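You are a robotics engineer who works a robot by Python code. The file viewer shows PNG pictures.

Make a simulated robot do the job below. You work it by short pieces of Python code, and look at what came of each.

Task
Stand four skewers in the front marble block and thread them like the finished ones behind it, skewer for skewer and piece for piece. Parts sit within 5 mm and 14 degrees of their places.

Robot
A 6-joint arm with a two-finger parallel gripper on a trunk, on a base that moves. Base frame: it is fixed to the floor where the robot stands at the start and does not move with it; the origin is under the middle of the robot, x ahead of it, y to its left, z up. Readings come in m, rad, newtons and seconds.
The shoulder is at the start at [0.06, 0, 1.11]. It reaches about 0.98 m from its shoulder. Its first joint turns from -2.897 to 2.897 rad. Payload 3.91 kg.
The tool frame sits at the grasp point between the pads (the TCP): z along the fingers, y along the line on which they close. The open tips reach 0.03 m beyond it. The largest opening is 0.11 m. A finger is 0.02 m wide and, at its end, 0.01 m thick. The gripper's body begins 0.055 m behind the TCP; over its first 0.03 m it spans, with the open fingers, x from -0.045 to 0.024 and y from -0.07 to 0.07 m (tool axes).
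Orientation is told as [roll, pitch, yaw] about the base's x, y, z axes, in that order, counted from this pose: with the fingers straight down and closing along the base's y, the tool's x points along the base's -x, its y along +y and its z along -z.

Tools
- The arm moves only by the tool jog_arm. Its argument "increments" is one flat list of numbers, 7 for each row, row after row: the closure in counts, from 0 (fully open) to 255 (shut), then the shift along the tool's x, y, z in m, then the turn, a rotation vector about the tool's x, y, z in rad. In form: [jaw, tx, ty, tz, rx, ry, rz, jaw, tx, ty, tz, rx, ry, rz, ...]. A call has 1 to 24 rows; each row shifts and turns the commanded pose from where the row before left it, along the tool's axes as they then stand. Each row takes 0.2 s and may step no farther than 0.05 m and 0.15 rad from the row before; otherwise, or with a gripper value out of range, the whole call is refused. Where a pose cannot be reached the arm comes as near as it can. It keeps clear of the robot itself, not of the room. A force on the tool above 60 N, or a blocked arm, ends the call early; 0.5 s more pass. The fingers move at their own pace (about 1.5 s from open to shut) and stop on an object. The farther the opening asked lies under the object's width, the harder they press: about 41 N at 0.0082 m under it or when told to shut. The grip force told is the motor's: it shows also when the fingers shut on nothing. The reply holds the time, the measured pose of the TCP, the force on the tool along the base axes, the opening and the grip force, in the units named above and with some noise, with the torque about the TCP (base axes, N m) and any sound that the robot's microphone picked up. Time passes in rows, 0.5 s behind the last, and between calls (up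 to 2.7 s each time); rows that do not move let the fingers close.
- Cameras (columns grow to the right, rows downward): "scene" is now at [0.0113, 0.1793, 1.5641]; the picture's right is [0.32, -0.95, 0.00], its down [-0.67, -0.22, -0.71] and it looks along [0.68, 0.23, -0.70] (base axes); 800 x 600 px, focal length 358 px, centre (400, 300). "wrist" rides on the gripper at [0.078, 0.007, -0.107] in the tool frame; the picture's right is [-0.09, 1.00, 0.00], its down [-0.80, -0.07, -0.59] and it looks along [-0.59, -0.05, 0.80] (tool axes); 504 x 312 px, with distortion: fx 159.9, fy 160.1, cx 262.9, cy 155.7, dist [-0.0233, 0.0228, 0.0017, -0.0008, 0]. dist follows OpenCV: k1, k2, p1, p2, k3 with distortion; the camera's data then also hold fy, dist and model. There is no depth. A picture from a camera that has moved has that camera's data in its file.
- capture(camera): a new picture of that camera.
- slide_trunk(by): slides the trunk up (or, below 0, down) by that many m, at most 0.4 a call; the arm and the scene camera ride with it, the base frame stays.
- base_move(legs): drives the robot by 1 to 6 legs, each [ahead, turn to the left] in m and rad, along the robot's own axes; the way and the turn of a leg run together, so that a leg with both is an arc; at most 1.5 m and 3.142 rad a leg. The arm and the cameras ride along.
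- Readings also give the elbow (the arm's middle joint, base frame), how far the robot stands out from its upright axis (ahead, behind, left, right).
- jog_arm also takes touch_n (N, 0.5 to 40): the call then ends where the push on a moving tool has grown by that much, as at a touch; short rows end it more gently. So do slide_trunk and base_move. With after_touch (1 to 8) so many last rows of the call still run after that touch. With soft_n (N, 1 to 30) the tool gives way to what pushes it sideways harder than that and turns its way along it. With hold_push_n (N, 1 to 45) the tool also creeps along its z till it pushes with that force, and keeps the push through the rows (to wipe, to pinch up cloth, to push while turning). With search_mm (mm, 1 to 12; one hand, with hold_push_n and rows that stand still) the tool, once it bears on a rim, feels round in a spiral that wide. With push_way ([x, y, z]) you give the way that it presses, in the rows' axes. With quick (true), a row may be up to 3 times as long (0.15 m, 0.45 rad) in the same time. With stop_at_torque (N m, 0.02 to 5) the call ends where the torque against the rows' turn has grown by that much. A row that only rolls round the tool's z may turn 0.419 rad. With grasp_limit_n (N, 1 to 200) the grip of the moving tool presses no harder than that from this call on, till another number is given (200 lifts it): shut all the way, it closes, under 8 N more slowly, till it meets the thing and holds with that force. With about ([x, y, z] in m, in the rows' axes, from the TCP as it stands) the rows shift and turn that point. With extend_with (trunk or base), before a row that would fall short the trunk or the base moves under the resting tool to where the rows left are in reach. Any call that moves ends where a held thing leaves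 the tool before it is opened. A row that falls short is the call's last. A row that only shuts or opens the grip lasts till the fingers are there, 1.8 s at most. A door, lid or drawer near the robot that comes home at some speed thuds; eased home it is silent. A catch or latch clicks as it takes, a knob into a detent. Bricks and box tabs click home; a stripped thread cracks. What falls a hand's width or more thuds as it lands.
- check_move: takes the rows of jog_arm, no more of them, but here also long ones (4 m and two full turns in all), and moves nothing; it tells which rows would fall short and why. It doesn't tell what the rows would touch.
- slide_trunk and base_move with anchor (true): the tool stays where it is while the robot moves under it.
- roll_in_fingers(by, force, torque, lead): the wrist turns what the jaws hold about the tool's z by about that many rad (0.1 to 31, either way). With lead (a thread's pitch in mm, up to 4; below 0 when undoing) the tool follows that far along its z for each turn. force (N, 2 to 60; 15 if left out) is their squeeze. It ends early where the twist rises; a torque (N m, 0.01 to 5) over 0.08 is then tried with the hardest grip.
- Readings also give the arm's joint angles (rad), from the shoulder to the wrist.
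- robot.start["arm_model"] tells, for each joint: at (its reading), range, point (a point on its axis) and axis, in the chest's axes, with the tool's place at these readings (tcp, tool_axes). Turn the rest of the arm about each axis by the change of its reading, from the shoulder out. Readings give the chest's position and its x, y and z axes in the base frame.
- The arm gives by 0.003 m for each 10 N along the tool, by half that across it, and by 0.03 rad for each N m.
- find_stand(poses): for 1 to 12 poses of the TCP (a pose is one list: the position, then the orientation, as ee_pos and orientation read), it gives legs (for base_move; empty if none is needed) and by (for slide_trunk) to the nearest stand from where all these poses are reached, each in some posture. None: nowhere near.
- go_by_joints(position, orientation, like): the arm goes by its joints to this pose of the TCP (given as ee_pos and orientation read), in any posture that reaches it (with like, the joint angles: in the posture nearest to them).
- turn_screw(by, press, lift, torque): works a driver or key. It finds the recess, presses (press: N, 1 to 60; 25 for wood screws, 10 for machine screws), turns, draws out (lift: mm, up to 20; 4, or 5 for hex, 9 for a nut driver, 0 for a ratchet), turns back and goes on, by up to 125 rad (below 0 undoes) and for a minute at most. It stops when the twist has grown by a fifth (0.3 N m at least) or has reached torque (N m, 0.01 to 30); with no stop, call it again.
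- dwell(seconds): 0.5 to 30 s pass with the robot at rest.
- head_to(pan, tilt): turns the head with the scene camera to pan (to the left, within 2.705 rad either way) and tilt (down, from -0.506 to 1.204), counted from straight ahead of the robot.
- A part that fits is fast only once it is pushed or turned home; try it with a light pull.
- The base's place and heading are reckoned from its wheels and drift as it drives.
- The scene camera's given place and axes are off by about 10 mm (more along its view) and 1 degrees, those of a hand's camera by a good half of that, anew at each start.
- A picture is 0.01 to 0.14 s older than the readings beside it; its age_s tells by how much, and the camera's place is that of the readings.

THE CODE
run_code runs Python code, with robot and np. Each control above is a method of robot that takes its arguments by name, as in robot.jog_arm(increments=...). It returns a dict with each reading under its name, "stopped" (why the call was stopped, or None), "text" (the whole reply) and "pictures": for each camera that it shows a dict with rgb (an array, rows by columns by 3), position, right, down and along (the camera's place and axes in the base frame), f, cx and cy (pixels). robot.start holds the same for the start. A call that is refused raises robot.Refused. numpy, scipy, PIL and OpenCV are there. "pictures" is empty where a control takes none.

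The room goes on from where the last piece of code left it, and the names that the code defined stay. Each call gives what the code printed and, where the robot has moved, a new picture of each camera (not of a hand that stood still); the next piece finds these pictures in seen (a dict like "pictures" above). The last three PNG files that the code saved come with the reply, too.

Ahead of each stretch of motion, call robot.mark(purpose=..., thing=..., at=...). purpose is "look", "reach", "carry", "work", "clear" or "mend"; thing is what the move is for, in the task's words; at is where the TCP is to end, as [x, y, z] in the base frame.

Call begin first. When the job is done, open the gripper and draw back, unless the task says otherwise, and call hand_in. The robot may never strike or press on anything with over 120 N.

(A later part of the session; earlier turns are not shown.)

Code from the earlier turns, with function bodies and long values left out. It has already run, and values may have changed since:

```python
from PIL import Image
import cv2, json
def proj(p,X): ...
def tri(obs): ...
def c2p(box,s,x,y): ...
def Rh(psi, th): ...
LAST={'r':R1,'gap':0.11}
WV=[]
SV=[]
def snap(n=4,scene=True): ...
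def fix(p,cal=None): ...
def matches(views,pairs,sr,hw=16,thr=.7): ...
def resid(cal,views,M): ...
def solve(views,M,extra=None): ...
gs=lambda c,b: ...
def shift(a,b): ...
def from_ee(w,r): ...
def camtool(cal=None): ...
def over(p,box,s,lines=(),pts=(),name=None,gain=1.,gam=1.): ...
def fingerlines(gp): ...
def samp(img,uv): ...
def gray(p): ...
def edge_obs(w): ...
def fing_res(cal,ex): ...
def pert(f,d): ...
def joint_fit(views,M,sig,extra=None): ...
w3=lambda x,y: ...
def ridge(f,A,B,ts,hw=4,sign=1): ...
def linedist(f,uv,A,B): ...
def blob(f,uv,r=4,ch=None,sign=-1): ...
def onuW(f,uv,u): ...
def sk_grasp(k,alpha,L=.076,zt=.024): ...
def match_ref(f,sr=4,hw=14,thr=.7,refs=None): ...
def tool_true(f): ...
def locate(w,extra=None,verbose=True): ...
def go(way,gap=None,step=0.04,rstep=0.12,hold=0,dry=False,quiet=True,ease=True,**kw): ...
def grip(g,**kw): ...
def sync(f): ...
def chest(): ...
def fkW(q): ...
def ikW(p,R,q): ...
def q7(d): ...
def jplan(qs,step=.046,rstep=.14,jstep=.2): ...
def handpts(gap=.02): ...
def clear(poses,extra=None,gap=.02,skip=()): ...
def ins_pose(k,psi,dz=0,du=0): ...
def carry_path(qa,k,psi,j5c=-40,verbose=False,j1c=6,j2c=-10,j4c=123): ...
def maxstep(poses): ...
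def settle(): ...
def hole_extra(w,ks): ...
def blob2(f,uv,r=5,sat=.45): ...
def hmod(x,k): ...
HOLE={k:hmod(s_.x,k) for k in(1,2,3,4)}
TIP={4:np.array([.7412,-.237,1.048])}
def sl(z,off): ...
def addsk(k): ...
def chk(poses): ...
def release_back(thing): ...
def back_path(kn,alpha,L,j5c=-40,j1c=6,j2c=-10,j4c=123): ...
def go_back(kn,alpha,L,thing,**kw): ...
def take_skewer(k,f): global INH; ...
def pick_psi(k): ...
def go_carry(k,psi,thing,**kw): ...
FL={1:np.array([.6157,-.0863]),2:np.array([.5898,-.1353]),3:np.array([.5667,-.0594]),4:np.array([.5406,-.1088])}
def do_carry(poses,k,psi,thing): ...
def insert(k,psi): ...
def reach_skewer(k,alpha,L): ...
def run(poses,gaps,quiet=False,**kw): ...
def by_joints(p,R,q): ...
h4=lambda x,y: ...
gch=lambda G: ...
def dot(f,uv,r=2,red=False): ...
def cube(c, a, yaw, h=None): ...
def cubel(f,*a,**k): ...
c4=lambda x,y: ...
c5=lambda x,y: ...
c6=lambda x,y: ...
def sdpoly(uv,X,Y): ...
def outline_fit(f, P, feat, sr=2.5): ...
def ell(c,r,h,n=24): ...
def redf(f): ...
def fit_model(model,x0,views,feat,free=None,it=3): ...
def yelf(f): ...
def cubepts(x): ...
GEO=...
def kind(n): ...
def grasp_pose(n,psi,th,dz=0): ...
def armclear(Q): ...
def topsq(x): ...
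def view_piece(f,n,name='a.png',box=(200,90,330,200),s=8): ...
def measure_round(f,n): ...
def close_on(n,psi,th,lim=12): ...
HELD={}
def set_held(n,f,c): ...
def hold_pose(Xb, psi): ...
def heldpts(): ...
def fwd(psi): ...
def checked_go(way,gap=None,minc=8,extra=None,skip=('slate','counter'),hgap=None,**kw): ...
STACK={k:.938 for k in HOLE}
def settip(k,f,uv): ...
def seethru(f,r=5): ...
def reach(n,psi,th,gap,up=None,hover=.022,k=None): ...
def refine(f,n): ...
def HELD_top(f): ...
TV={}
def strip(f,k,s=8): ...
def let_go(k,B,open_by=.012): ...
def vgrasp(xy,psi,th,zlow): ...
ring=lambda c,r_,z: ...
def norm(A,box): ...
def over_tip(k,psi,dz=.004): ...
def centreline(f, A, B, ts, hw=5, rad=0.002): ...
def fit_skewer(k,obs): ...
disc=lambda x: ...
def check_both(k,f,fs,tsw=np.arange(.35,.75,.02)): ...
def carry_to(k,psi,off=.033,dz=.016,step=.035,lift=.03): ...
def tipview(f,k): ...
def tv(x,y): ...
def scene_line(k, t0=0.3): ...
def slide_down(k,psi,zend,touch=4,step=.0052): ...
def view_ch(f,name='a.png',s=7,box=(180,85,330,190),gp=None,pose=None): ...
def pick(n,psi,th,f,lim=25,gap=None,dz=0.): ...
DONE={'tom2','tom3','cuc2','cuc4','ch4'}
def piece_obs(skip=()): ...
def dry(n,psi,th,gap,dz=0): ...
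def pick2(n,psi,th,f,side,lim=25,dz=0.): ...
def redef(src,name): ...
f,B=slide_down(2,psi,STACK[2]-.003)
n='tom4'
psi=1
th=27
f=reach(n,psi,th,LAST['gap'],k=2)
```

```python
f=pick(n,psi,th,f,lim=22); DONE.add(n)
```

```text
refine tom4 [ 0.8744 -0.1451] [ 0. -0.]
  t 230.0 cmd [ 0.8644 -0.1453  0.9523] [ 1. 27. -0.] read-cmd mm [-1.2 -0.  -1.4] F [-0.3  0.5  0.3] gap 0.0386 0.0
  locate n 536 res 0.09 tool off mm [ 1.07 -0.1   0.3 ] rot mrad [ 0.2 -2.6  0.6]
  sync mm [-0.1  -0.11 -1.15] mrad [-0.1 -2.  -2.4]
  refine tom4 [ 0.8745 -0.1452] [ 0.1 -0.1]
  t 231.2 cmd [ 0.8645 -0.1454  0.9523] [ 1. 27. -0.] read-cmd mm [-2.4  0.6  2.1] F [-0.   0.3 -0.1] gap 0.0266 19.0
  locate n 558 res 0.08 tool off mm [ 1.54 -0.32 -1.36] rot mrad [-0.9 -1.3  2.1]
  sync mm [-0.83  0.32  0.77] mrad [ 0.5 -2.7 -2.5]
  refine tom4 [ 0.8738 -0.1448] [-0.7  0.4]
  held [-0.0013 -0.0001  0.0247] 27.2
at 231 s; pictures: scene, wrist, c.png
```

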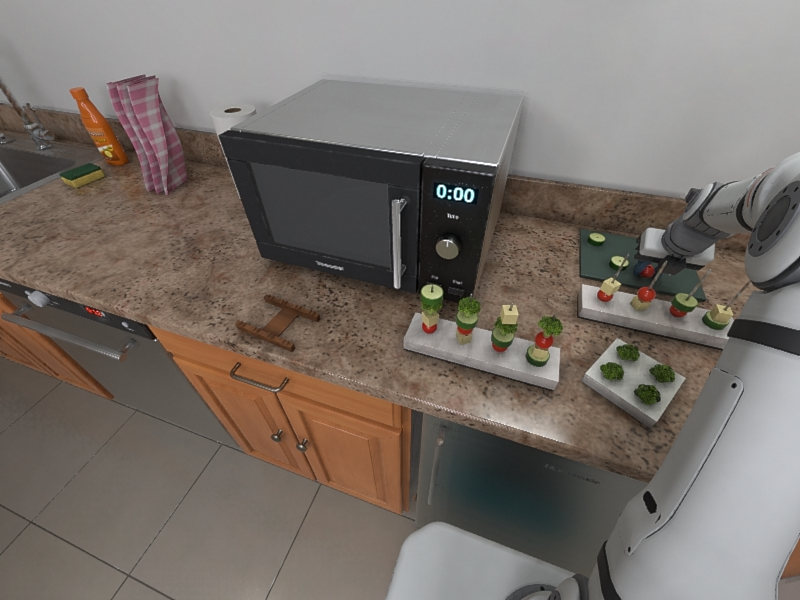

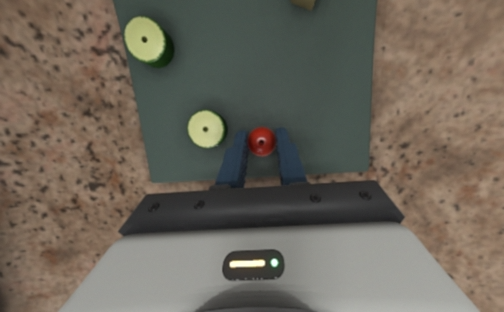

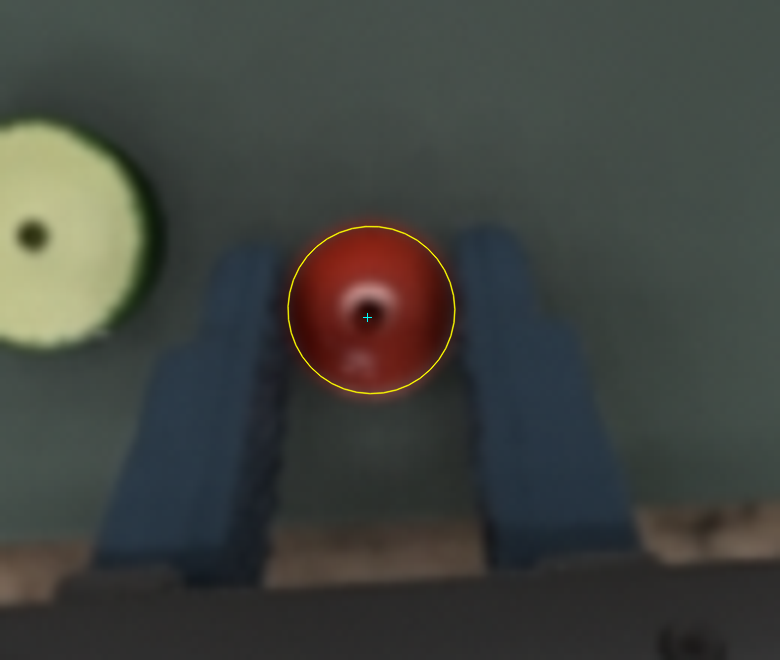

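```python
psi=0
f=carry_to(4,psi,off=.033); print(scene_line(4,.5))
```

```text
clear {'sk4': (21, 28), 'sk3': (27, 0), 'sk2': (27, 0)} {} j7max 162.0 j4 82.0 88.0 j6min 35.0
  t 233.4 cmd [ 0.7679 -0.2396  1.0997] [ 0.  27.2  0. ] read-cmd mm [2.2 0.  1.6] F [ 0.3  1.  -0.1] gap 0.0266 19.8
   ['mean force: [-0.16, -0.24, 0.0]']
  locate n 1244 res 0.05 tool off mm [-0.39 -1.33 -0.53] rot mrad [ 0.4 -2.2  1.4]
  sync mm [ 1.77 -1.3   1.07] mrad [-1.6  7.4  5.7]
  hole-tip mm [34.5 -1.3 17. ]
(np.float64(1.41), array([0.54, 0.84]), 29)
at 233 s; pictures: scene, wrist, a.png
```

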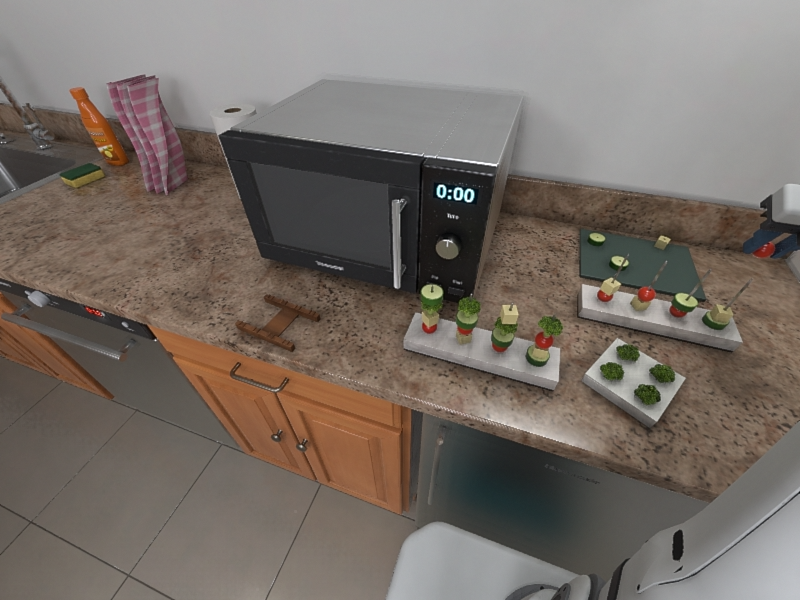

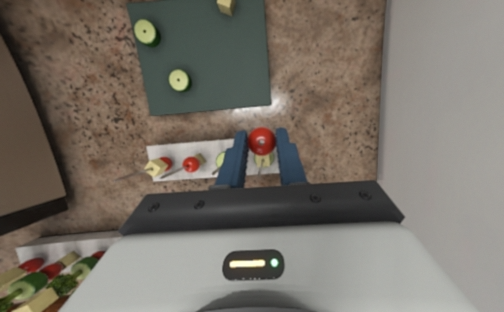

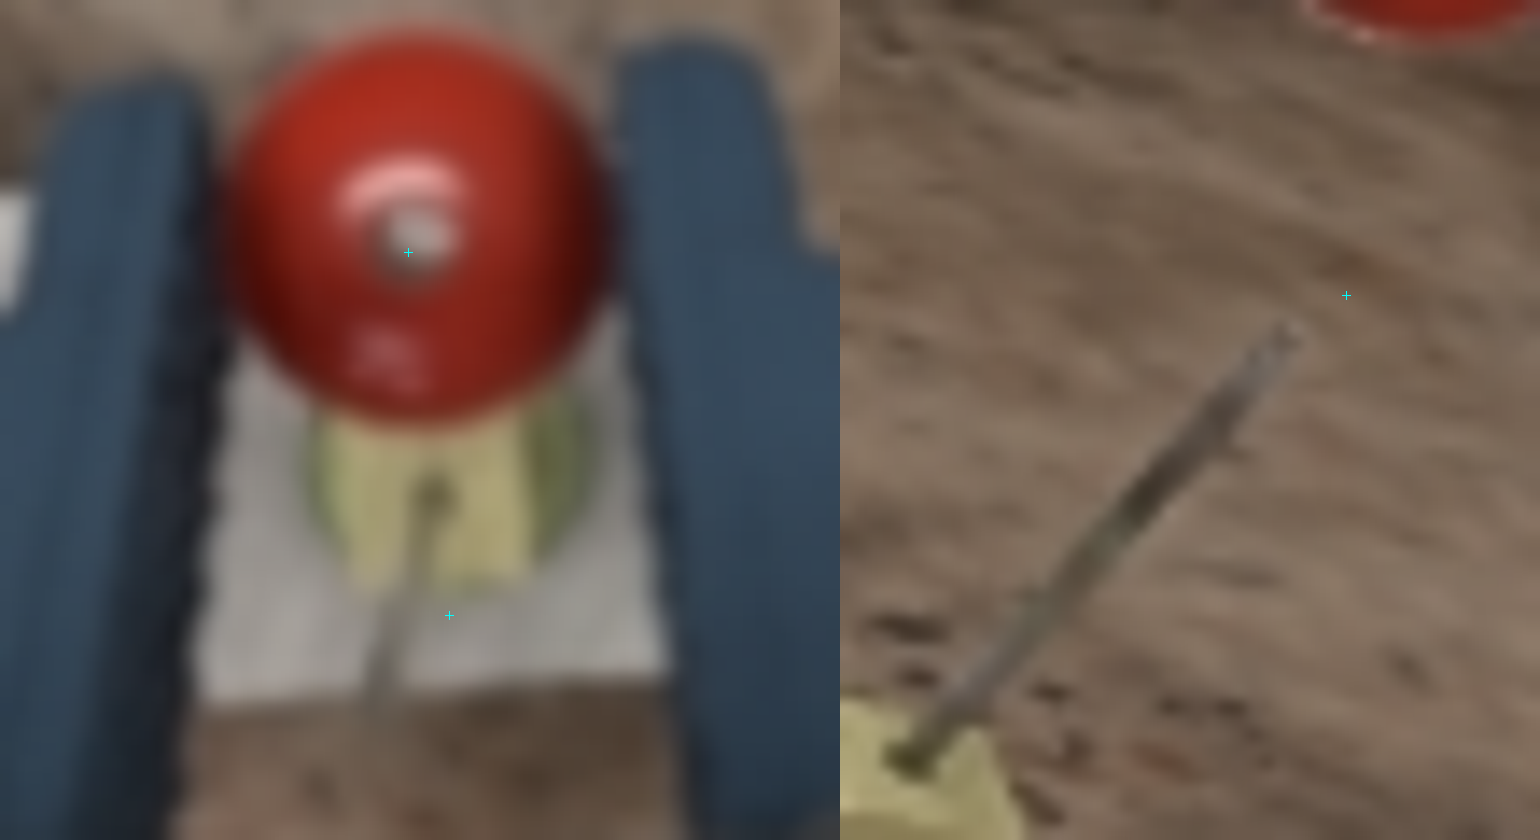

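```python
settip(4,f,tv(369,716)); print(scene_line(4,.5))
T,n_,e,pts=fit_skewer(4,[(TV['fs'],np.arange(.45,.9,.02)),(f,np.arange(.55,.92,.03))]); print(T,n_,e)
ut=c2p(TV['sbox'],14,1298-840,325); X,er=tri([(f,tv(369,716)),(TV['fs'],ut)]); print(X,er)
```

```text
tip 4 [ 0.7366 -0.2321  1.048 ] change [-8.4  7.4  0. ] lean [-5.2  4.6]
(np.float64(-0.46), array([0.53, 0.85]), 29)
[ 0.7346 -0.2314  1.048 ] [23, 13] 0.0628579714174208
[ 0.7366 -0.2323  1.0484] [array([0.1, 0.1]), array([-0.1, -0. ])]
at 233 s; pictures: none, as the robot has not moved
```

```python
TIP[4]=np.array([.7364,-.2323,1.048])
f=over_tip(4,psi); print(scene_line(4,.5))
```

```text
t 234.7 cmd [ 0.7263 -0.2324  1.0877] [ 0.  27.2  0. ] read-cmd mm [-0.6  1.9  0.8] F [-0.2 -0.5  0.2] gap 0.0266 19.0
   ['mean force: [-0.01, -0.35, -0.47]']
  locate n 1043 res 0.06 tool off mm [ 0.55 -1.26 -0.43] rot mrad [ 1.1 -2.8 -0.1]
  sync mm [-0.08  0.65  0.42] mrad [ 1.4 -1.4 -3.3]
  hole-tip mm [-0.   0.7  4.4]
(np.float64(-0.06), array([0.53, 0.85]), 29)
at 235 s; pictures: scene, wrist, a.png
```

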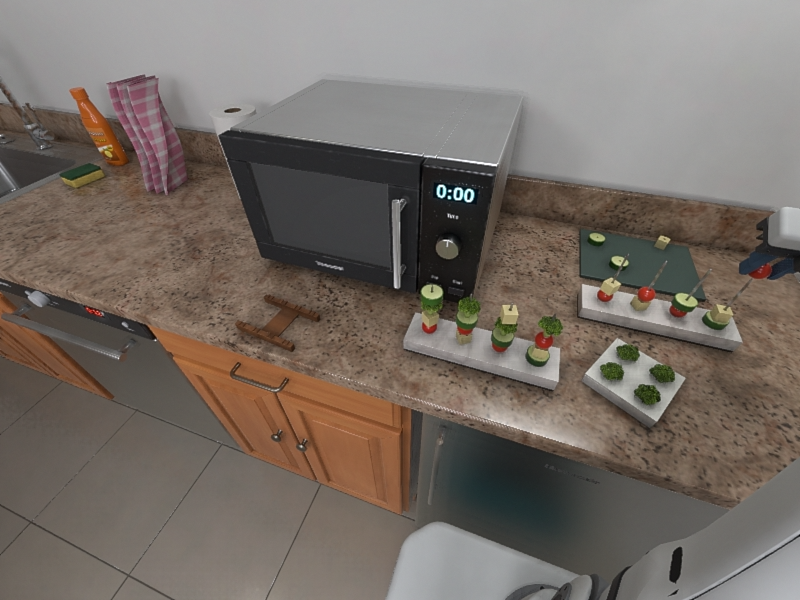

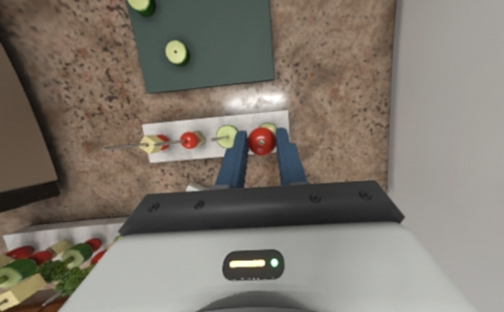

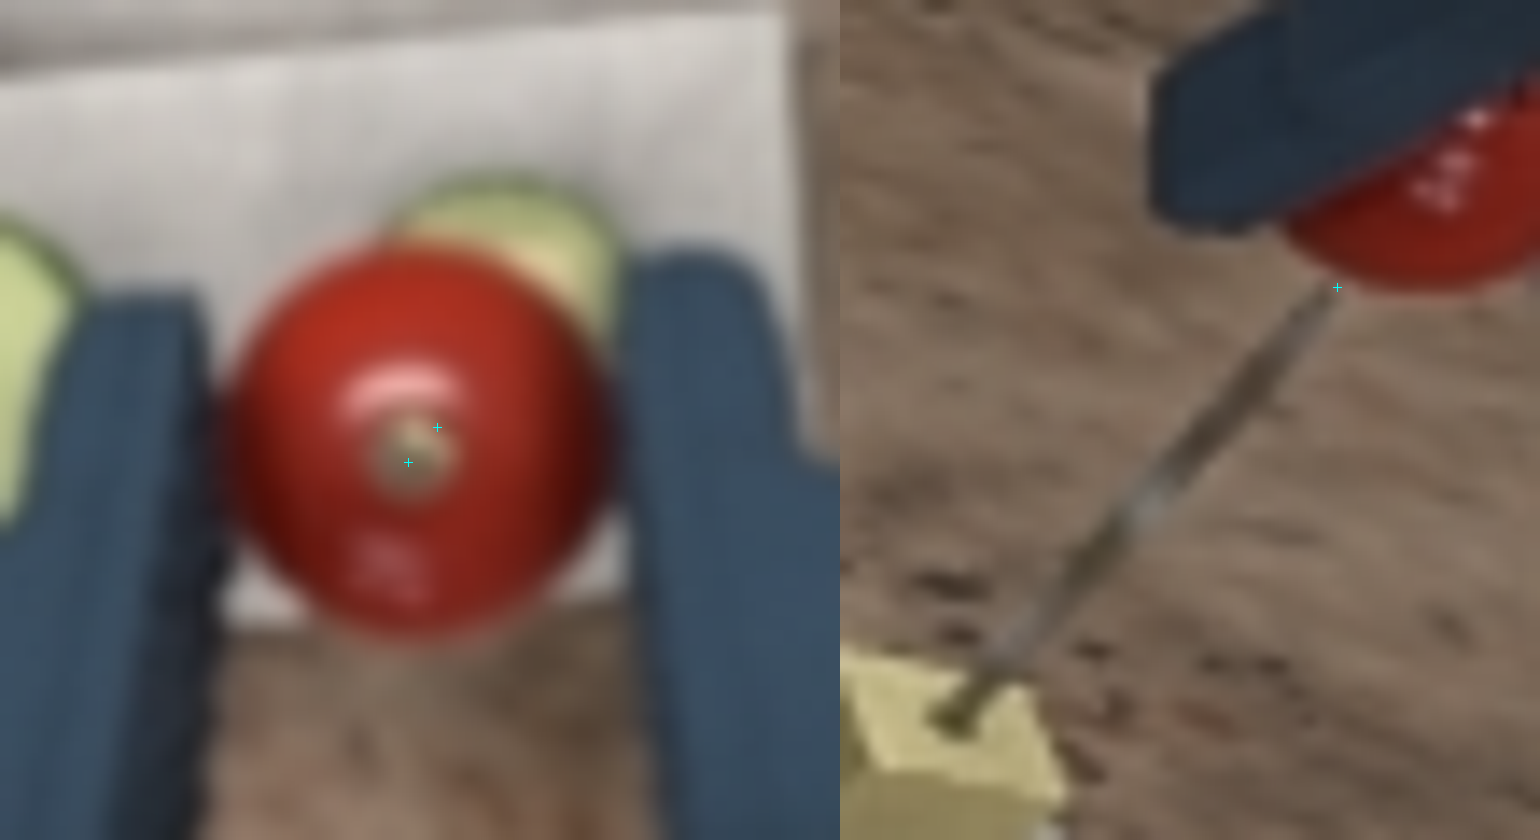

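```python
w=snap(16); f=locate(w); t,R=tool_true(f); B=t+R@HELD['b']
c=proj(f,B)[0]; print(c,proj(f,TIP[4])[0],proj(f,HELD_top(f))[0],proj(f,HOLE[4]+[0,0,.04])[0])
x0,y0=int(c[0])-6,int(c[1])-6
a=f['rgb'][y0:y0+13,x0:x0+13].astype(float)
np.set_printoptions(linewidth=200)
print(x0,y0); print(a[2:11,2:11,1].round().astype(int)); print((a[2:11,2:11,1]-a[2:11,2:11,2]).round().astype(int))
im=np.clip((a-40)*1.8,0,255).astype(np.uint8)
Image.fromarray(cv2.resize(im,None,fx=50,fy=50,interpolation=cv2.INTER_CUBIC)).save('a.png')
```

```text
locate n 1042 res 0.06 tool off mm [ 0.56 -1.25 -0.43] rot mrad [ 1.1 -2.7 -0.1]
[261.9611 140.384 ] [262.7658 140.0246] [260.6512 142.5131] [267.2875 133.0248]
255 134
[[ 78 102 122 132 135 126 105  78  59]
 [111 142 161 166 165 157 135  99  68]
 [124 140 140 137 134 129 116  95  71]
 [104 106 105 113 121 109  88  76  65]
 [ 77  83  99 123 145 130  93  69  59]
 [ 63  78  98 122 147 143 121  86  58]
 [ 59  79  96 106 115 120 119  90  57]
 [ 52  70  87  95  96  95  94  73  49]
 [ 43  56  72  81  84  82  74  55  42]]
[[ 9  8  8  7  7  7  7  8 10]
 [ 7  5  7  7  7  7  7  7  8]
 [ 6  6  7 10 10  9  8  8  8]
 [ 6  8 11 16 18 15 12  9  9]
 [ 7 11 15 21 25 23 18 13 11]
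 [ 9 11 16 23 27 26 22 17 13]
 [ 9 11 15 19 23 25 22 18 13]
 [ 9 11 13 16 19 19 18 15 12]
 [10 10 11 14 15 15 14 12 11]]
at 235 s; pictures: a.png
```

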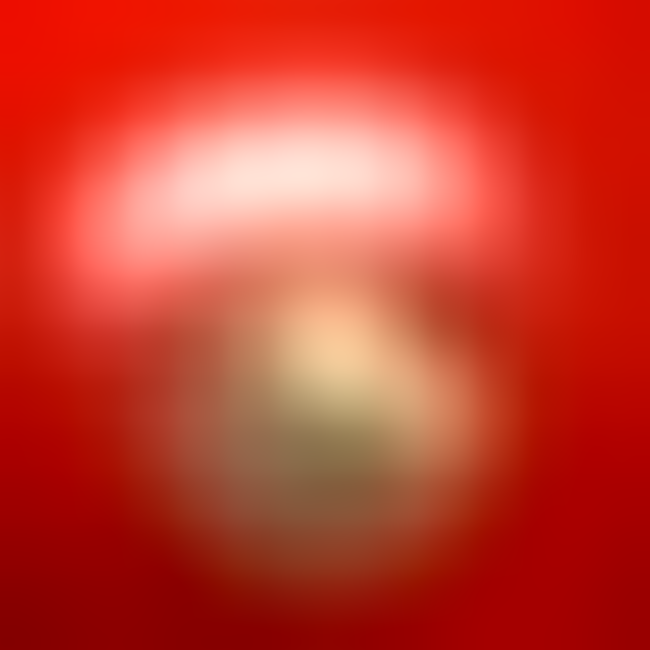

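```python
TIP[4]=np.array([.7359,-.2320,1.048])
f,B=slide_down(4,psi,STACK[4]-.004)
```

```text
clear {'sk3': (20, 13)} j7 146.8
  STOP stopped in row 17: the force on the tool changed by as much as was ask
  t 238.9 cmd [ 0.7289 -0.2361  1.0093] [-0.2 27.2 -0.2] read-cmd mm [0. 0. 0.] F [0.2 0.  0.5] gap 0.0266 19.7
  locate n 620 res 0.08 tool off mm [ 1.34 -0.32 -0.05] rot mrad [-1.4 -2.5 -0.1]
  sync mm [ 1.34 -0.32 -0.05] mrad [-1.4 -2.5 -0.1]
  piece bottom [ 0.7404 -0.2363  0.9736] vs stack 0.9771
at 239 s; pictures: scene, wrist, a.png
```

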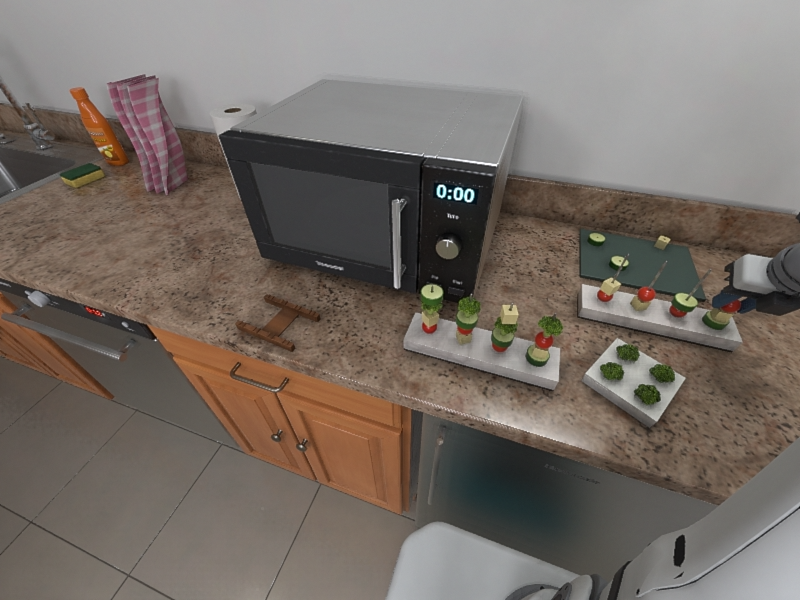

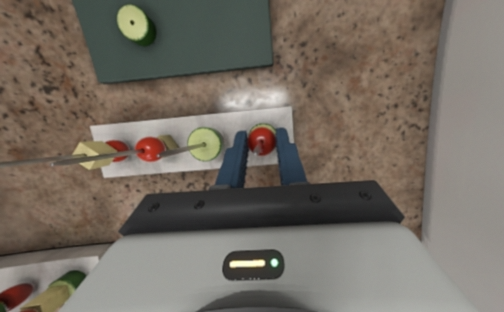

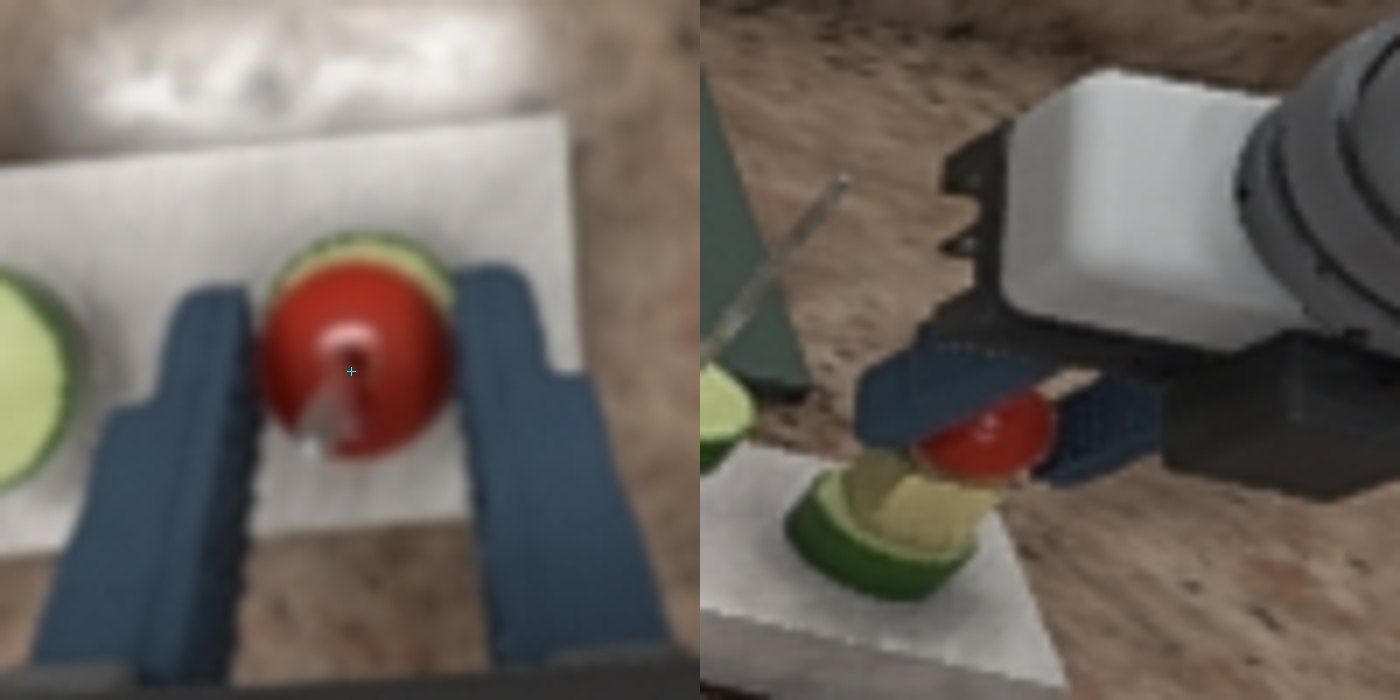

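```python
let_go(4,B); STACK[4]=1.000
n='cuc3'; psi=5; th=29
f=reach(n,psi,th,.048,k=4); refine(f,n); view_piece(f,n,'c.png',s=6)
```

```text
t 239.5 cmd [ 0.7302 -0.2364  1.0093] [-0.2 27.3 -0.1] read-cmd mm [-1.3  0.3 -0.4] F [ 1.  -0.9 -0.3] gap 0.0387 0.0
   ['mean force: [0.01, -0.05, 0.43]']
  clear {'sk3': (11, 0), 'sk2': (33, 56), 'sk1': (42, 54)} own {'sk4': (12, 0)} {} j7max 160.8 j4 86.0 103.0 j6min 34.0 9
  t 241.8 cmd [ 0.8751 -0.0927  0.9737] [ 5. 29. -0.] read-cmd mm [-2.   1.2  0.1] F [-0.1 -0.4 -0.1] gap 0.0476 0.1
   ['mean force: [-0.01, -0.05, -0.14]']
  locate n 473 res 0.07 tool off mm [ 1.74  0.21 -0.1 ] rot mrad [ 0.8 -3.7  1.1]
  sync mm [-0.25  1.42  0.  ] mrad [0.2 2.5 5.2]
  r 0.017 0.1
  refine cuc3 [ 0.8889 -0.0921] [ 0.5 -0.2]
at 242 s; pictures: scene, wrist, c.png
```

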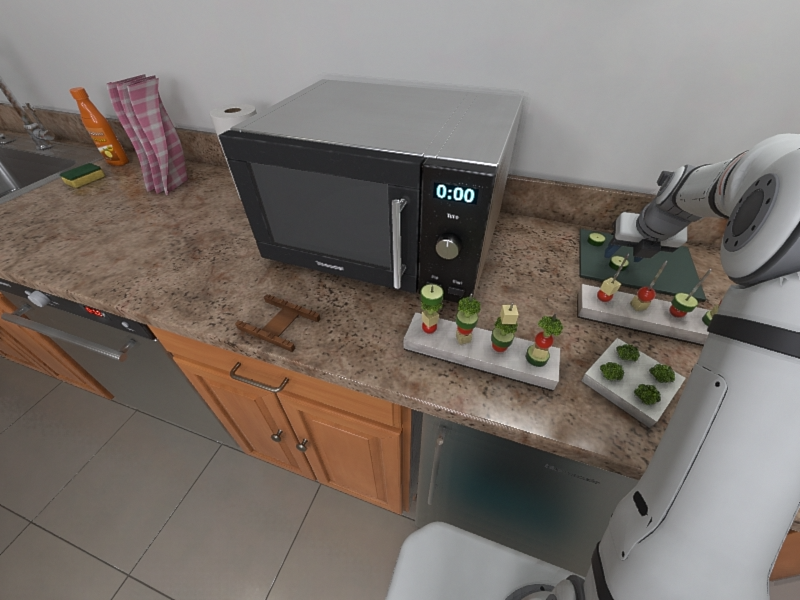

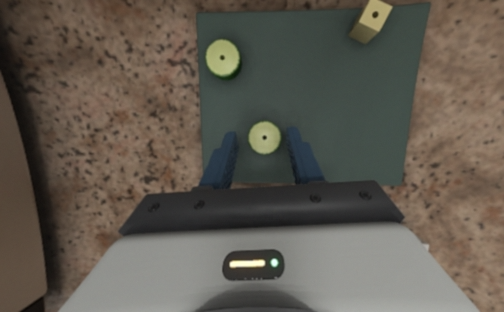

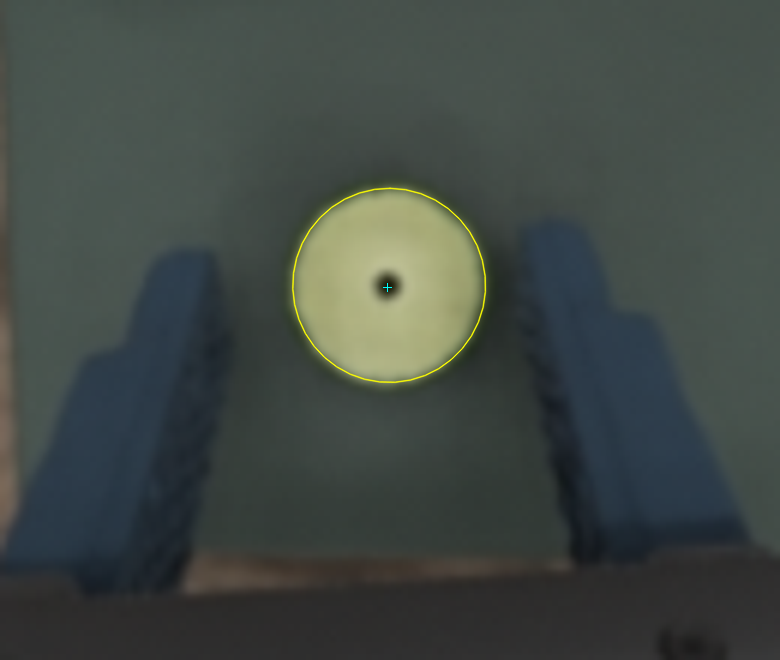

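```python
f=pick(n,psi,th,f,lim=25); DONE.add(n)
```

```text
r 0.017 0.1
  refine cuc3 [ 0.8889 -0.0921] [-0.  0.]
  t 243.2 cmd [ 0.8796 -0.0929  0.9517] [ 5. 29. -0.] read-cmd mm [-0.7 -1.   0.5] F [-0.3  0.4 -0.1] gap 0.0476 0.0
  locate n 359 res 0.07 tool off mm [ 1.41  0.29 -0.24] rot mrad [-0.2 -2.8  1.4]
  sync mm [ 0.71 -0.69  0.25] mrad [ 3.1 -5.2 -3.4]
  r 0.0169 0.11
  refine cuc3 [ 0.8889 -0.0922] [ 0.  -0.1]
  t 244.3 cmd [ 0.8796 -0.093   0.9517] [ 5. 29. -0.] read-cmd mm [-1.9  0.2  0.1] F [ 0.  -0.3  0.7] gap 0.0345 23.5
  locate n 357 res 0.07 tool off mm [ 1.89 -0.07 -0.38] rot mrad [-0.3 -2.9  0.8]
  sync mm [ 0.01  0.09 -0.27] mrad [-0.6  3.1  4.1]
  r 0.0169 0.2
  refine cuc3 [ 0.8884 -0.0921] [-0.5  0.1]
  held [-0.0048  0.      0.0269] 28.8
at 244 s; pictures: scene, wrist, c.png
```

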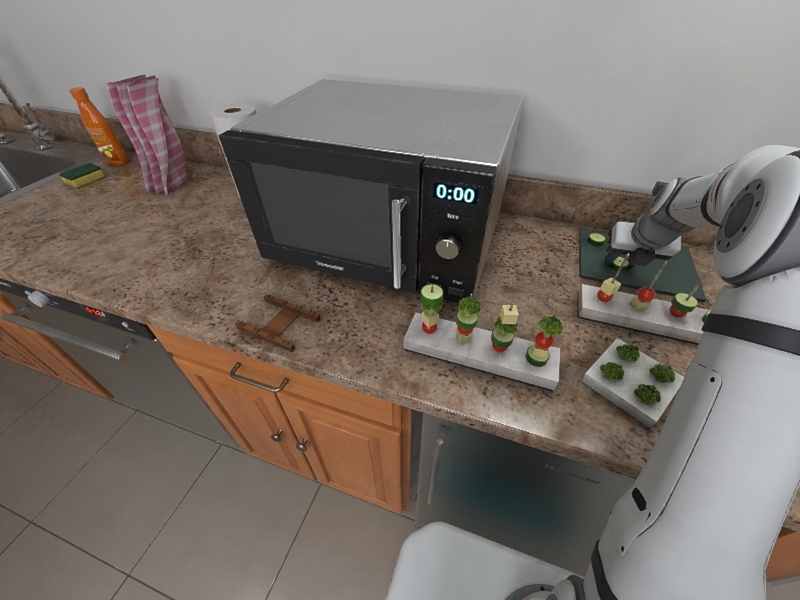

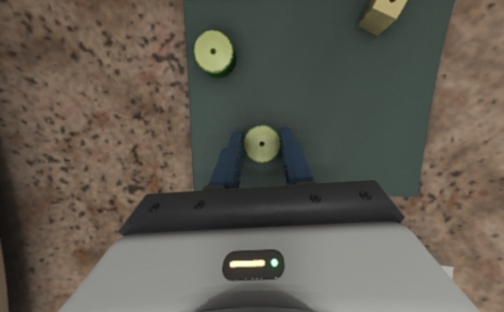

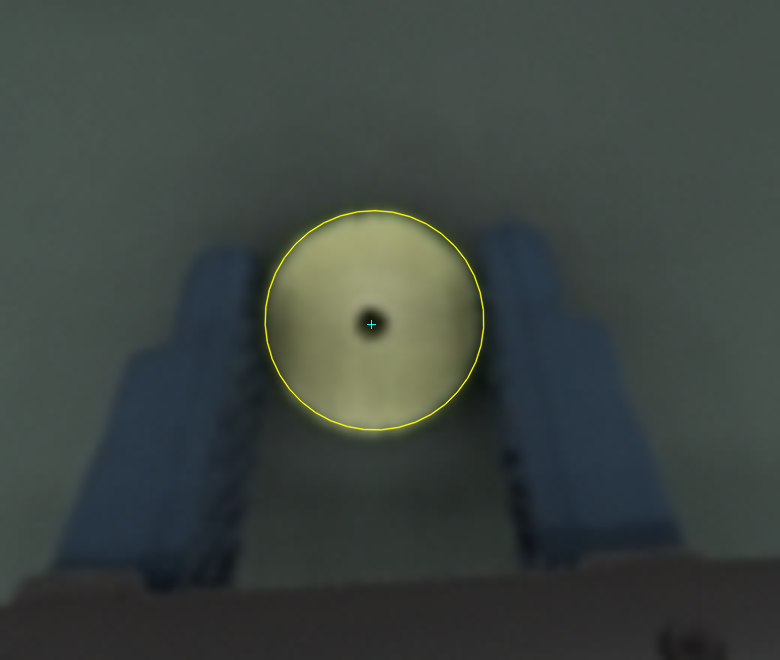

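```python
psi=2
f=carry_to(2,psi,off=.036); print(scene_line(2,.55))
```

```text
clear {'sk3': (47, 26), 'sk2': (21, 26), 'sk1': (41, 26)} {} j7max 164.2 j4 83.0 96.0 j6min 33.0
  t 246.2 cmd [ 0.7718 -0.1081  1.0979] [ 2.  28.8 -0. ] read-cmd mm [ 0.1 -0.   0. ] F [-0.6 -0.3 -0.3] gap 0.0345 23.0
   ['mean force: [-0.24, 0.06, -0.31]']
  locate n 1321 res 0.05 tool off mm [ 0.21  1.42 -0.  ] rot mrad [ 0.7 -0.8 -1.4]
  sync mm [ 0.26  1.37 -0.  ] mrad [-2.1 -1.4  0.1]
  hole-tip mm [36.3  2.6 16. ]
(np.float64(-3.26), array([0.39, 0.92]), 25)
at 246 s; pictures: scene, wrist, a.png
```

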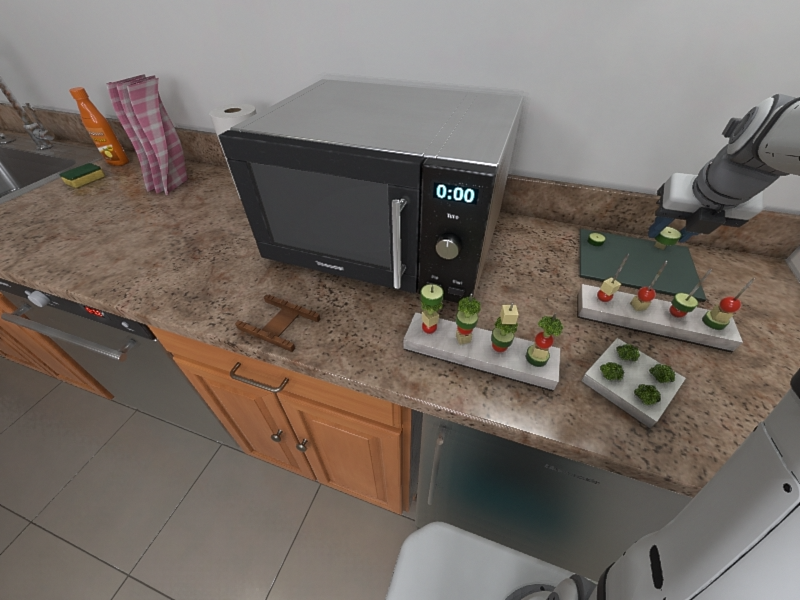

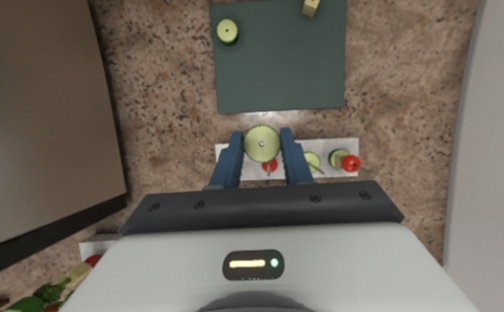

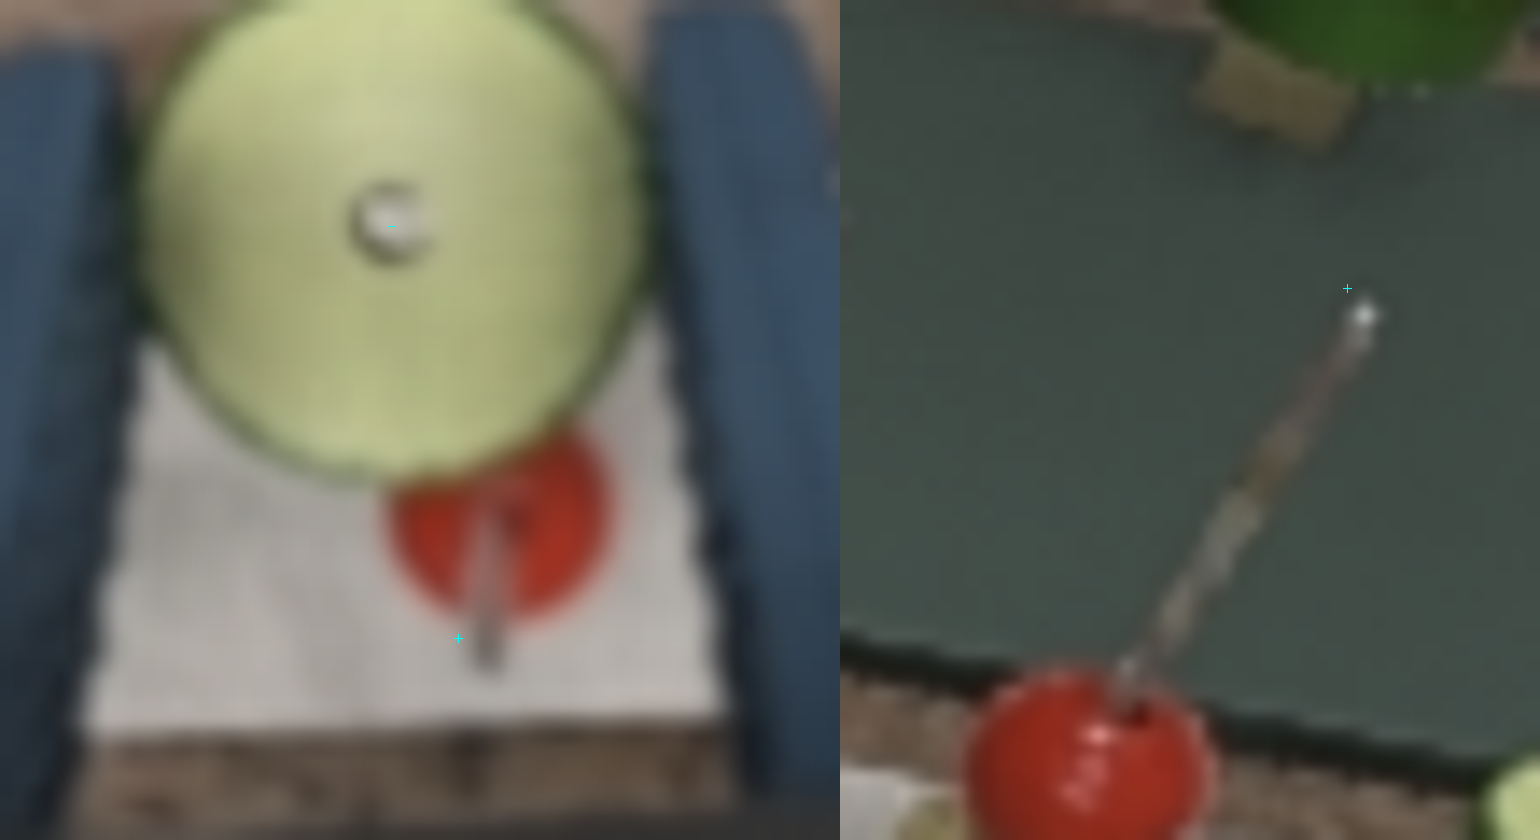

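```python
settip(2,f,tv(486,668)); s=scene_line(2,.55); print(s)
ut=c2p(TV['sbox'],14,1368-840,306); print(tri([(f,tv(486,668)),(TV['fs'],ut)]))
assert abs(s[0])<1
f=over_tip(2,psi); print(scene_line(2,.55))
```

```text
tip 2 [ 0.742  -0.1113  1.048 ] change [-2.7 -2.2  0. ] lean [1.4 1.1]
(np.float64(-0.17), array([0.39, 0.92]), 25)
(array([ 0.742 , -0.1112,  1.0477]), [array([-0.1, -0. ]), array([0.1, 0. ])])
  t 247.5 cmd [ 0.7332 -0.1116  1.0859] [ 2.  28.8 -0. ] read-cmd mm [-1.5 -0.8 -0.1] F [ 0.1  0.5 -0.8] gap 0.0345 23.3
   ['mean force: [0.21, 0.0, 0.36]']
  locate n 1206 res 0.07 tool off mm [0.49 0.49 0.48] rot mrad [ 1.2 -3.3  0.8]
  sync mm [-0.99 -0.26  0.41] mrad [-1.9 -2.2  0.6]
  hole-tip mm [-0.9 -0.3  4.4]
(np.float64(0.02), array([0.39, 0.92]), 25)
at 248 s; pictures: scene, wrist, a.png
```

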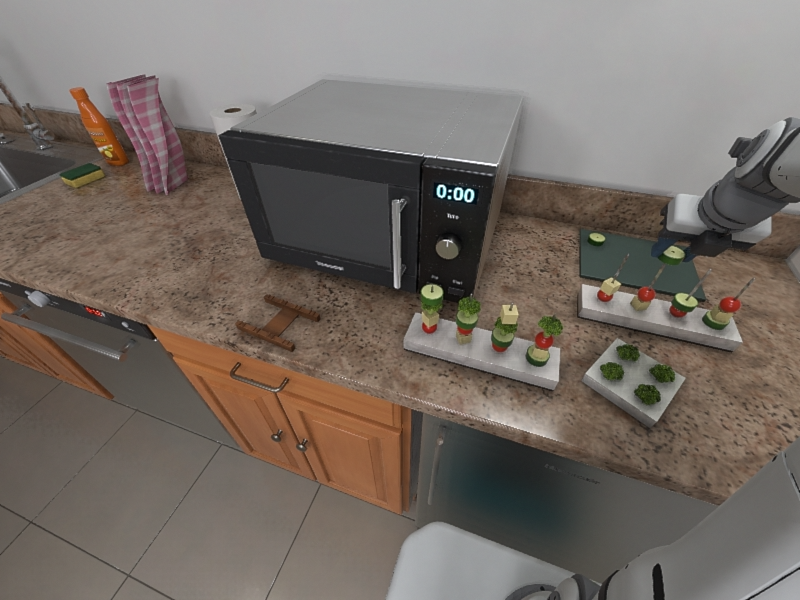

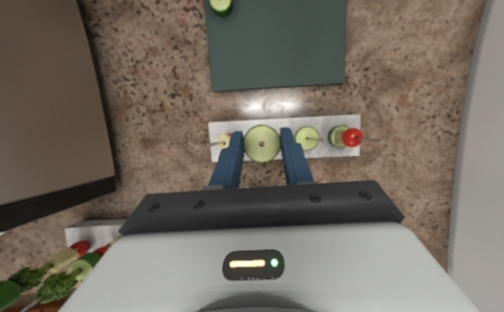

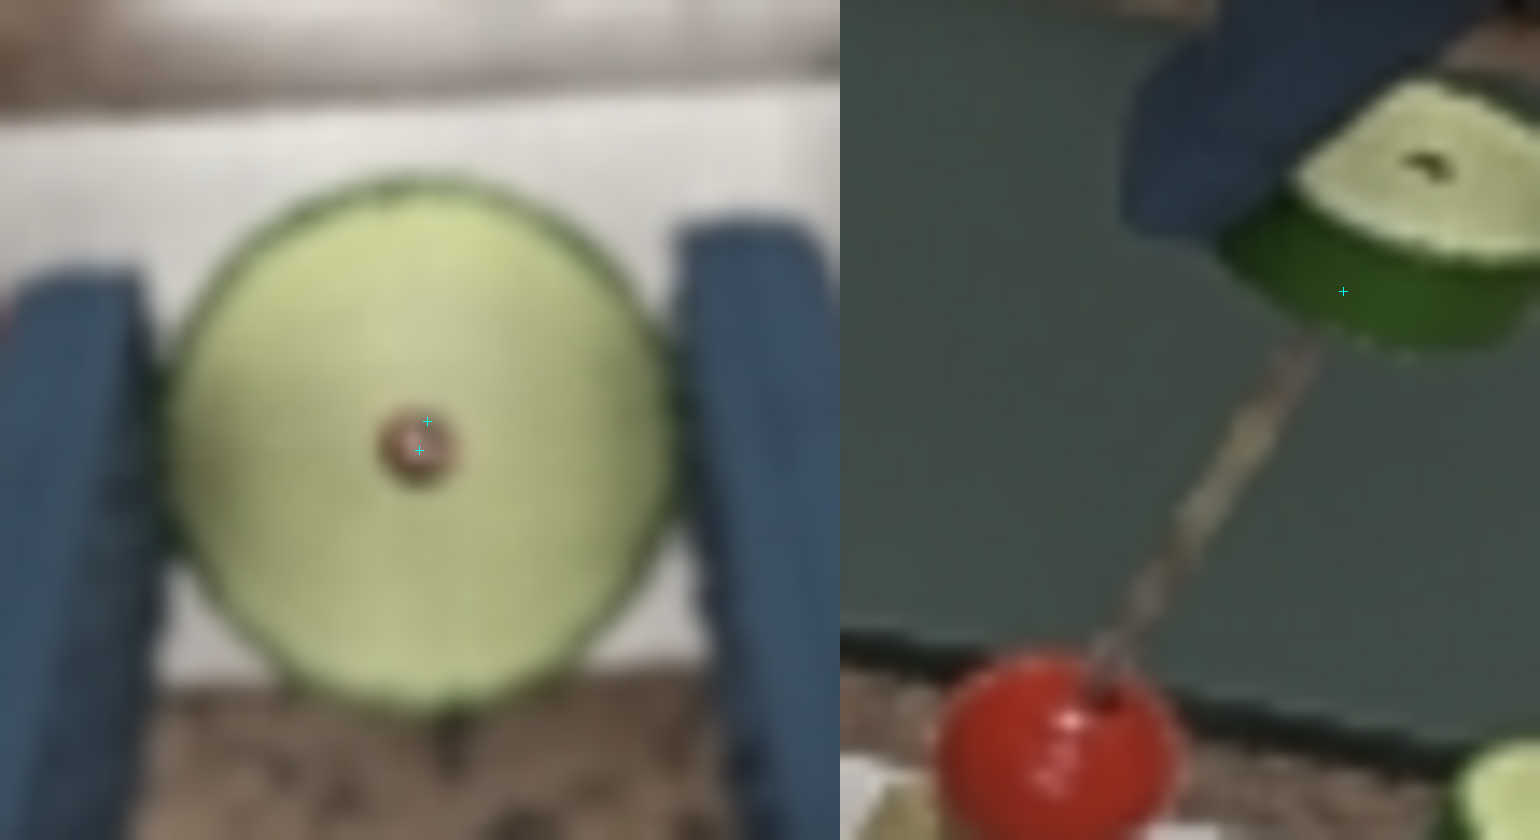

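```python
f,B=slide_down(2,psi,STACK[2]-.003)
```

```text
clear {'sk3': (17, 10), 'sk1': (17, 6)} j7 161.2
  STOP stopped in row 15: the force on the tool changed by as much as was ask
  t 251.3 cmd [ 0.7322 -0.1121  1.0172] [ 2.  28.9  0.1] read-cmd mm [0. 0. 0.] F [-0.2  0.2  0.9] gap 0.0345 23.5
  locate n 665 res 0.08 tool off mm [-0.26 -0.47 -0.72] rot mrad [-0.  -2.1  0.4]
  sync mm [-0.26 -0.47 -0.72] mrad [-0.  -2.1  0.4]
  piece bottom [ 0.7408 -0.1123  0.9826] vs stack 0.9845
at 251 s; pictures: scene, wrist, a.png
```

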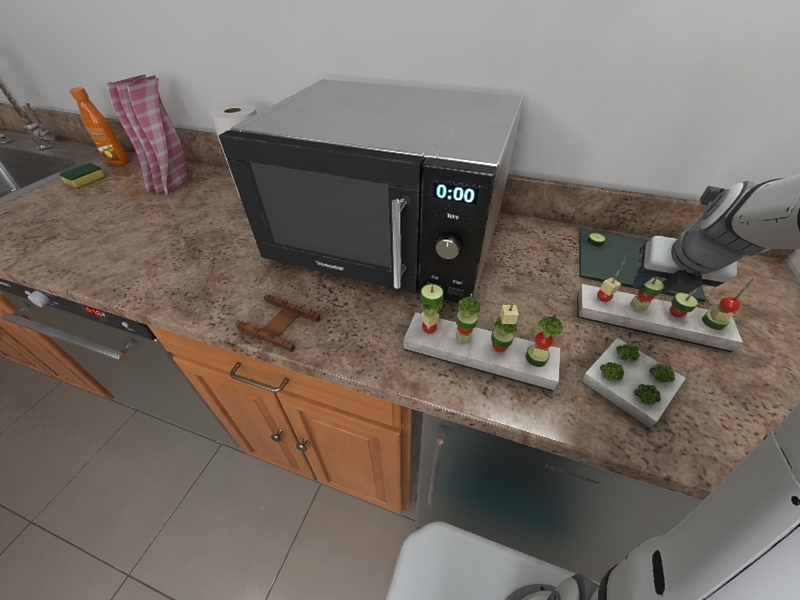

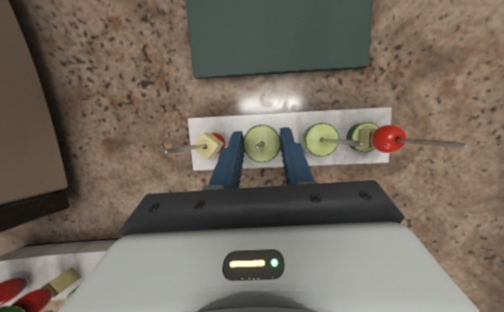

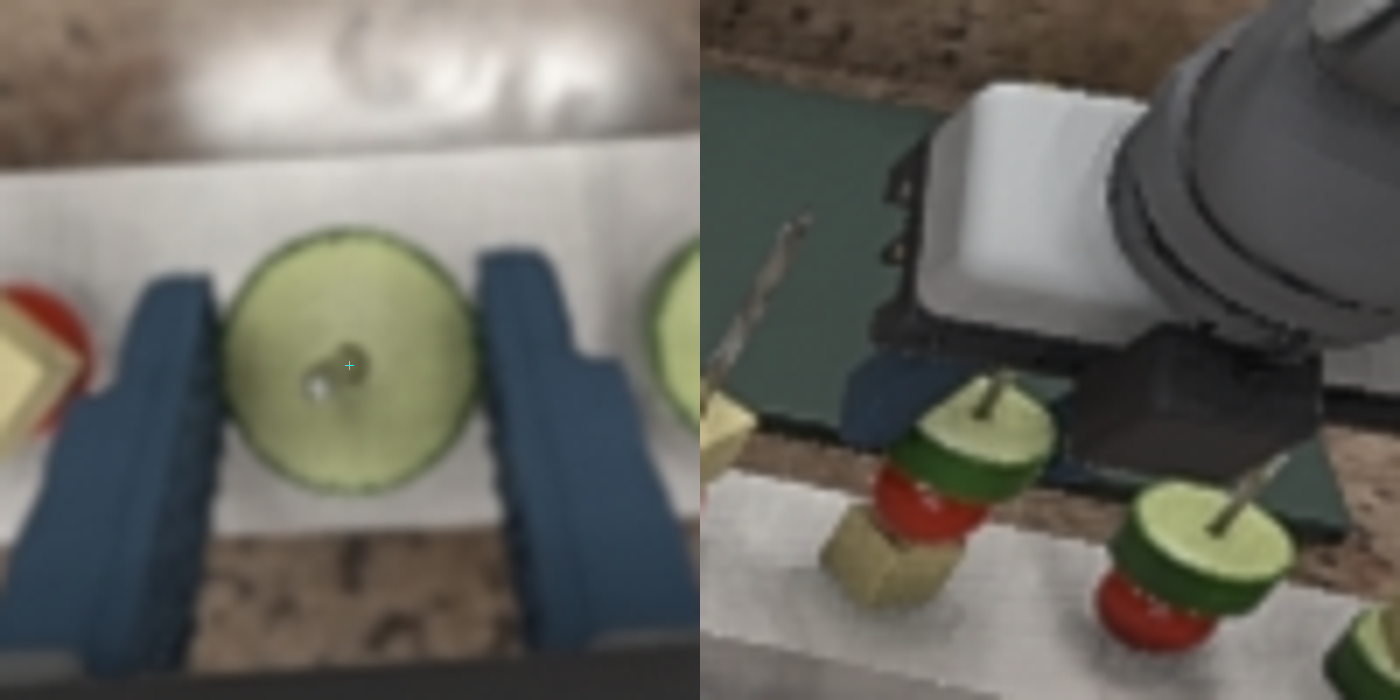

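```python
let_go(2,B); STACK[2]=.999
w=snap(12); f=locate(w); fs=fix(SV[-1])
print(FL, len(SV), len(WV) if 'WV' in globals() else None)
a=over(fs,(575,330,695,430),7,[],[proj(fs,np.r_[FL[k][:2],.948])[0] for k in FL])
b=over(fs,(410,275,580,375),7)
Image.fromarray(a).save('a.png'); Image.fromarray(b).save('b.png')
```

```text
t 252.1 cmd [ 0.7319 -0.1126  1.0165] [ 2.  29.   0.1] read-cmd mm [ 0.9  0.2 -0.1] F [-0.5 -0.6  0.3] gap 0.0487 0.0
   ['mean force: [0.15, -0.15, 0.43]']
  locate n 628 res 0.07 tool off mm [-0.71 -0.34 -0.27] rot mrad [ 1.4 -1.7  0.7]
{1: array([ 0.6157, -0.0863]), 2: array([ 0.5898, -0.1353]), 3: array([ 0.5667, -0.0594]), 4: array([ 0.5406, -0.1088])} 92 107
at 252 s; pictures: scene, wrist, a.png, b.png
```

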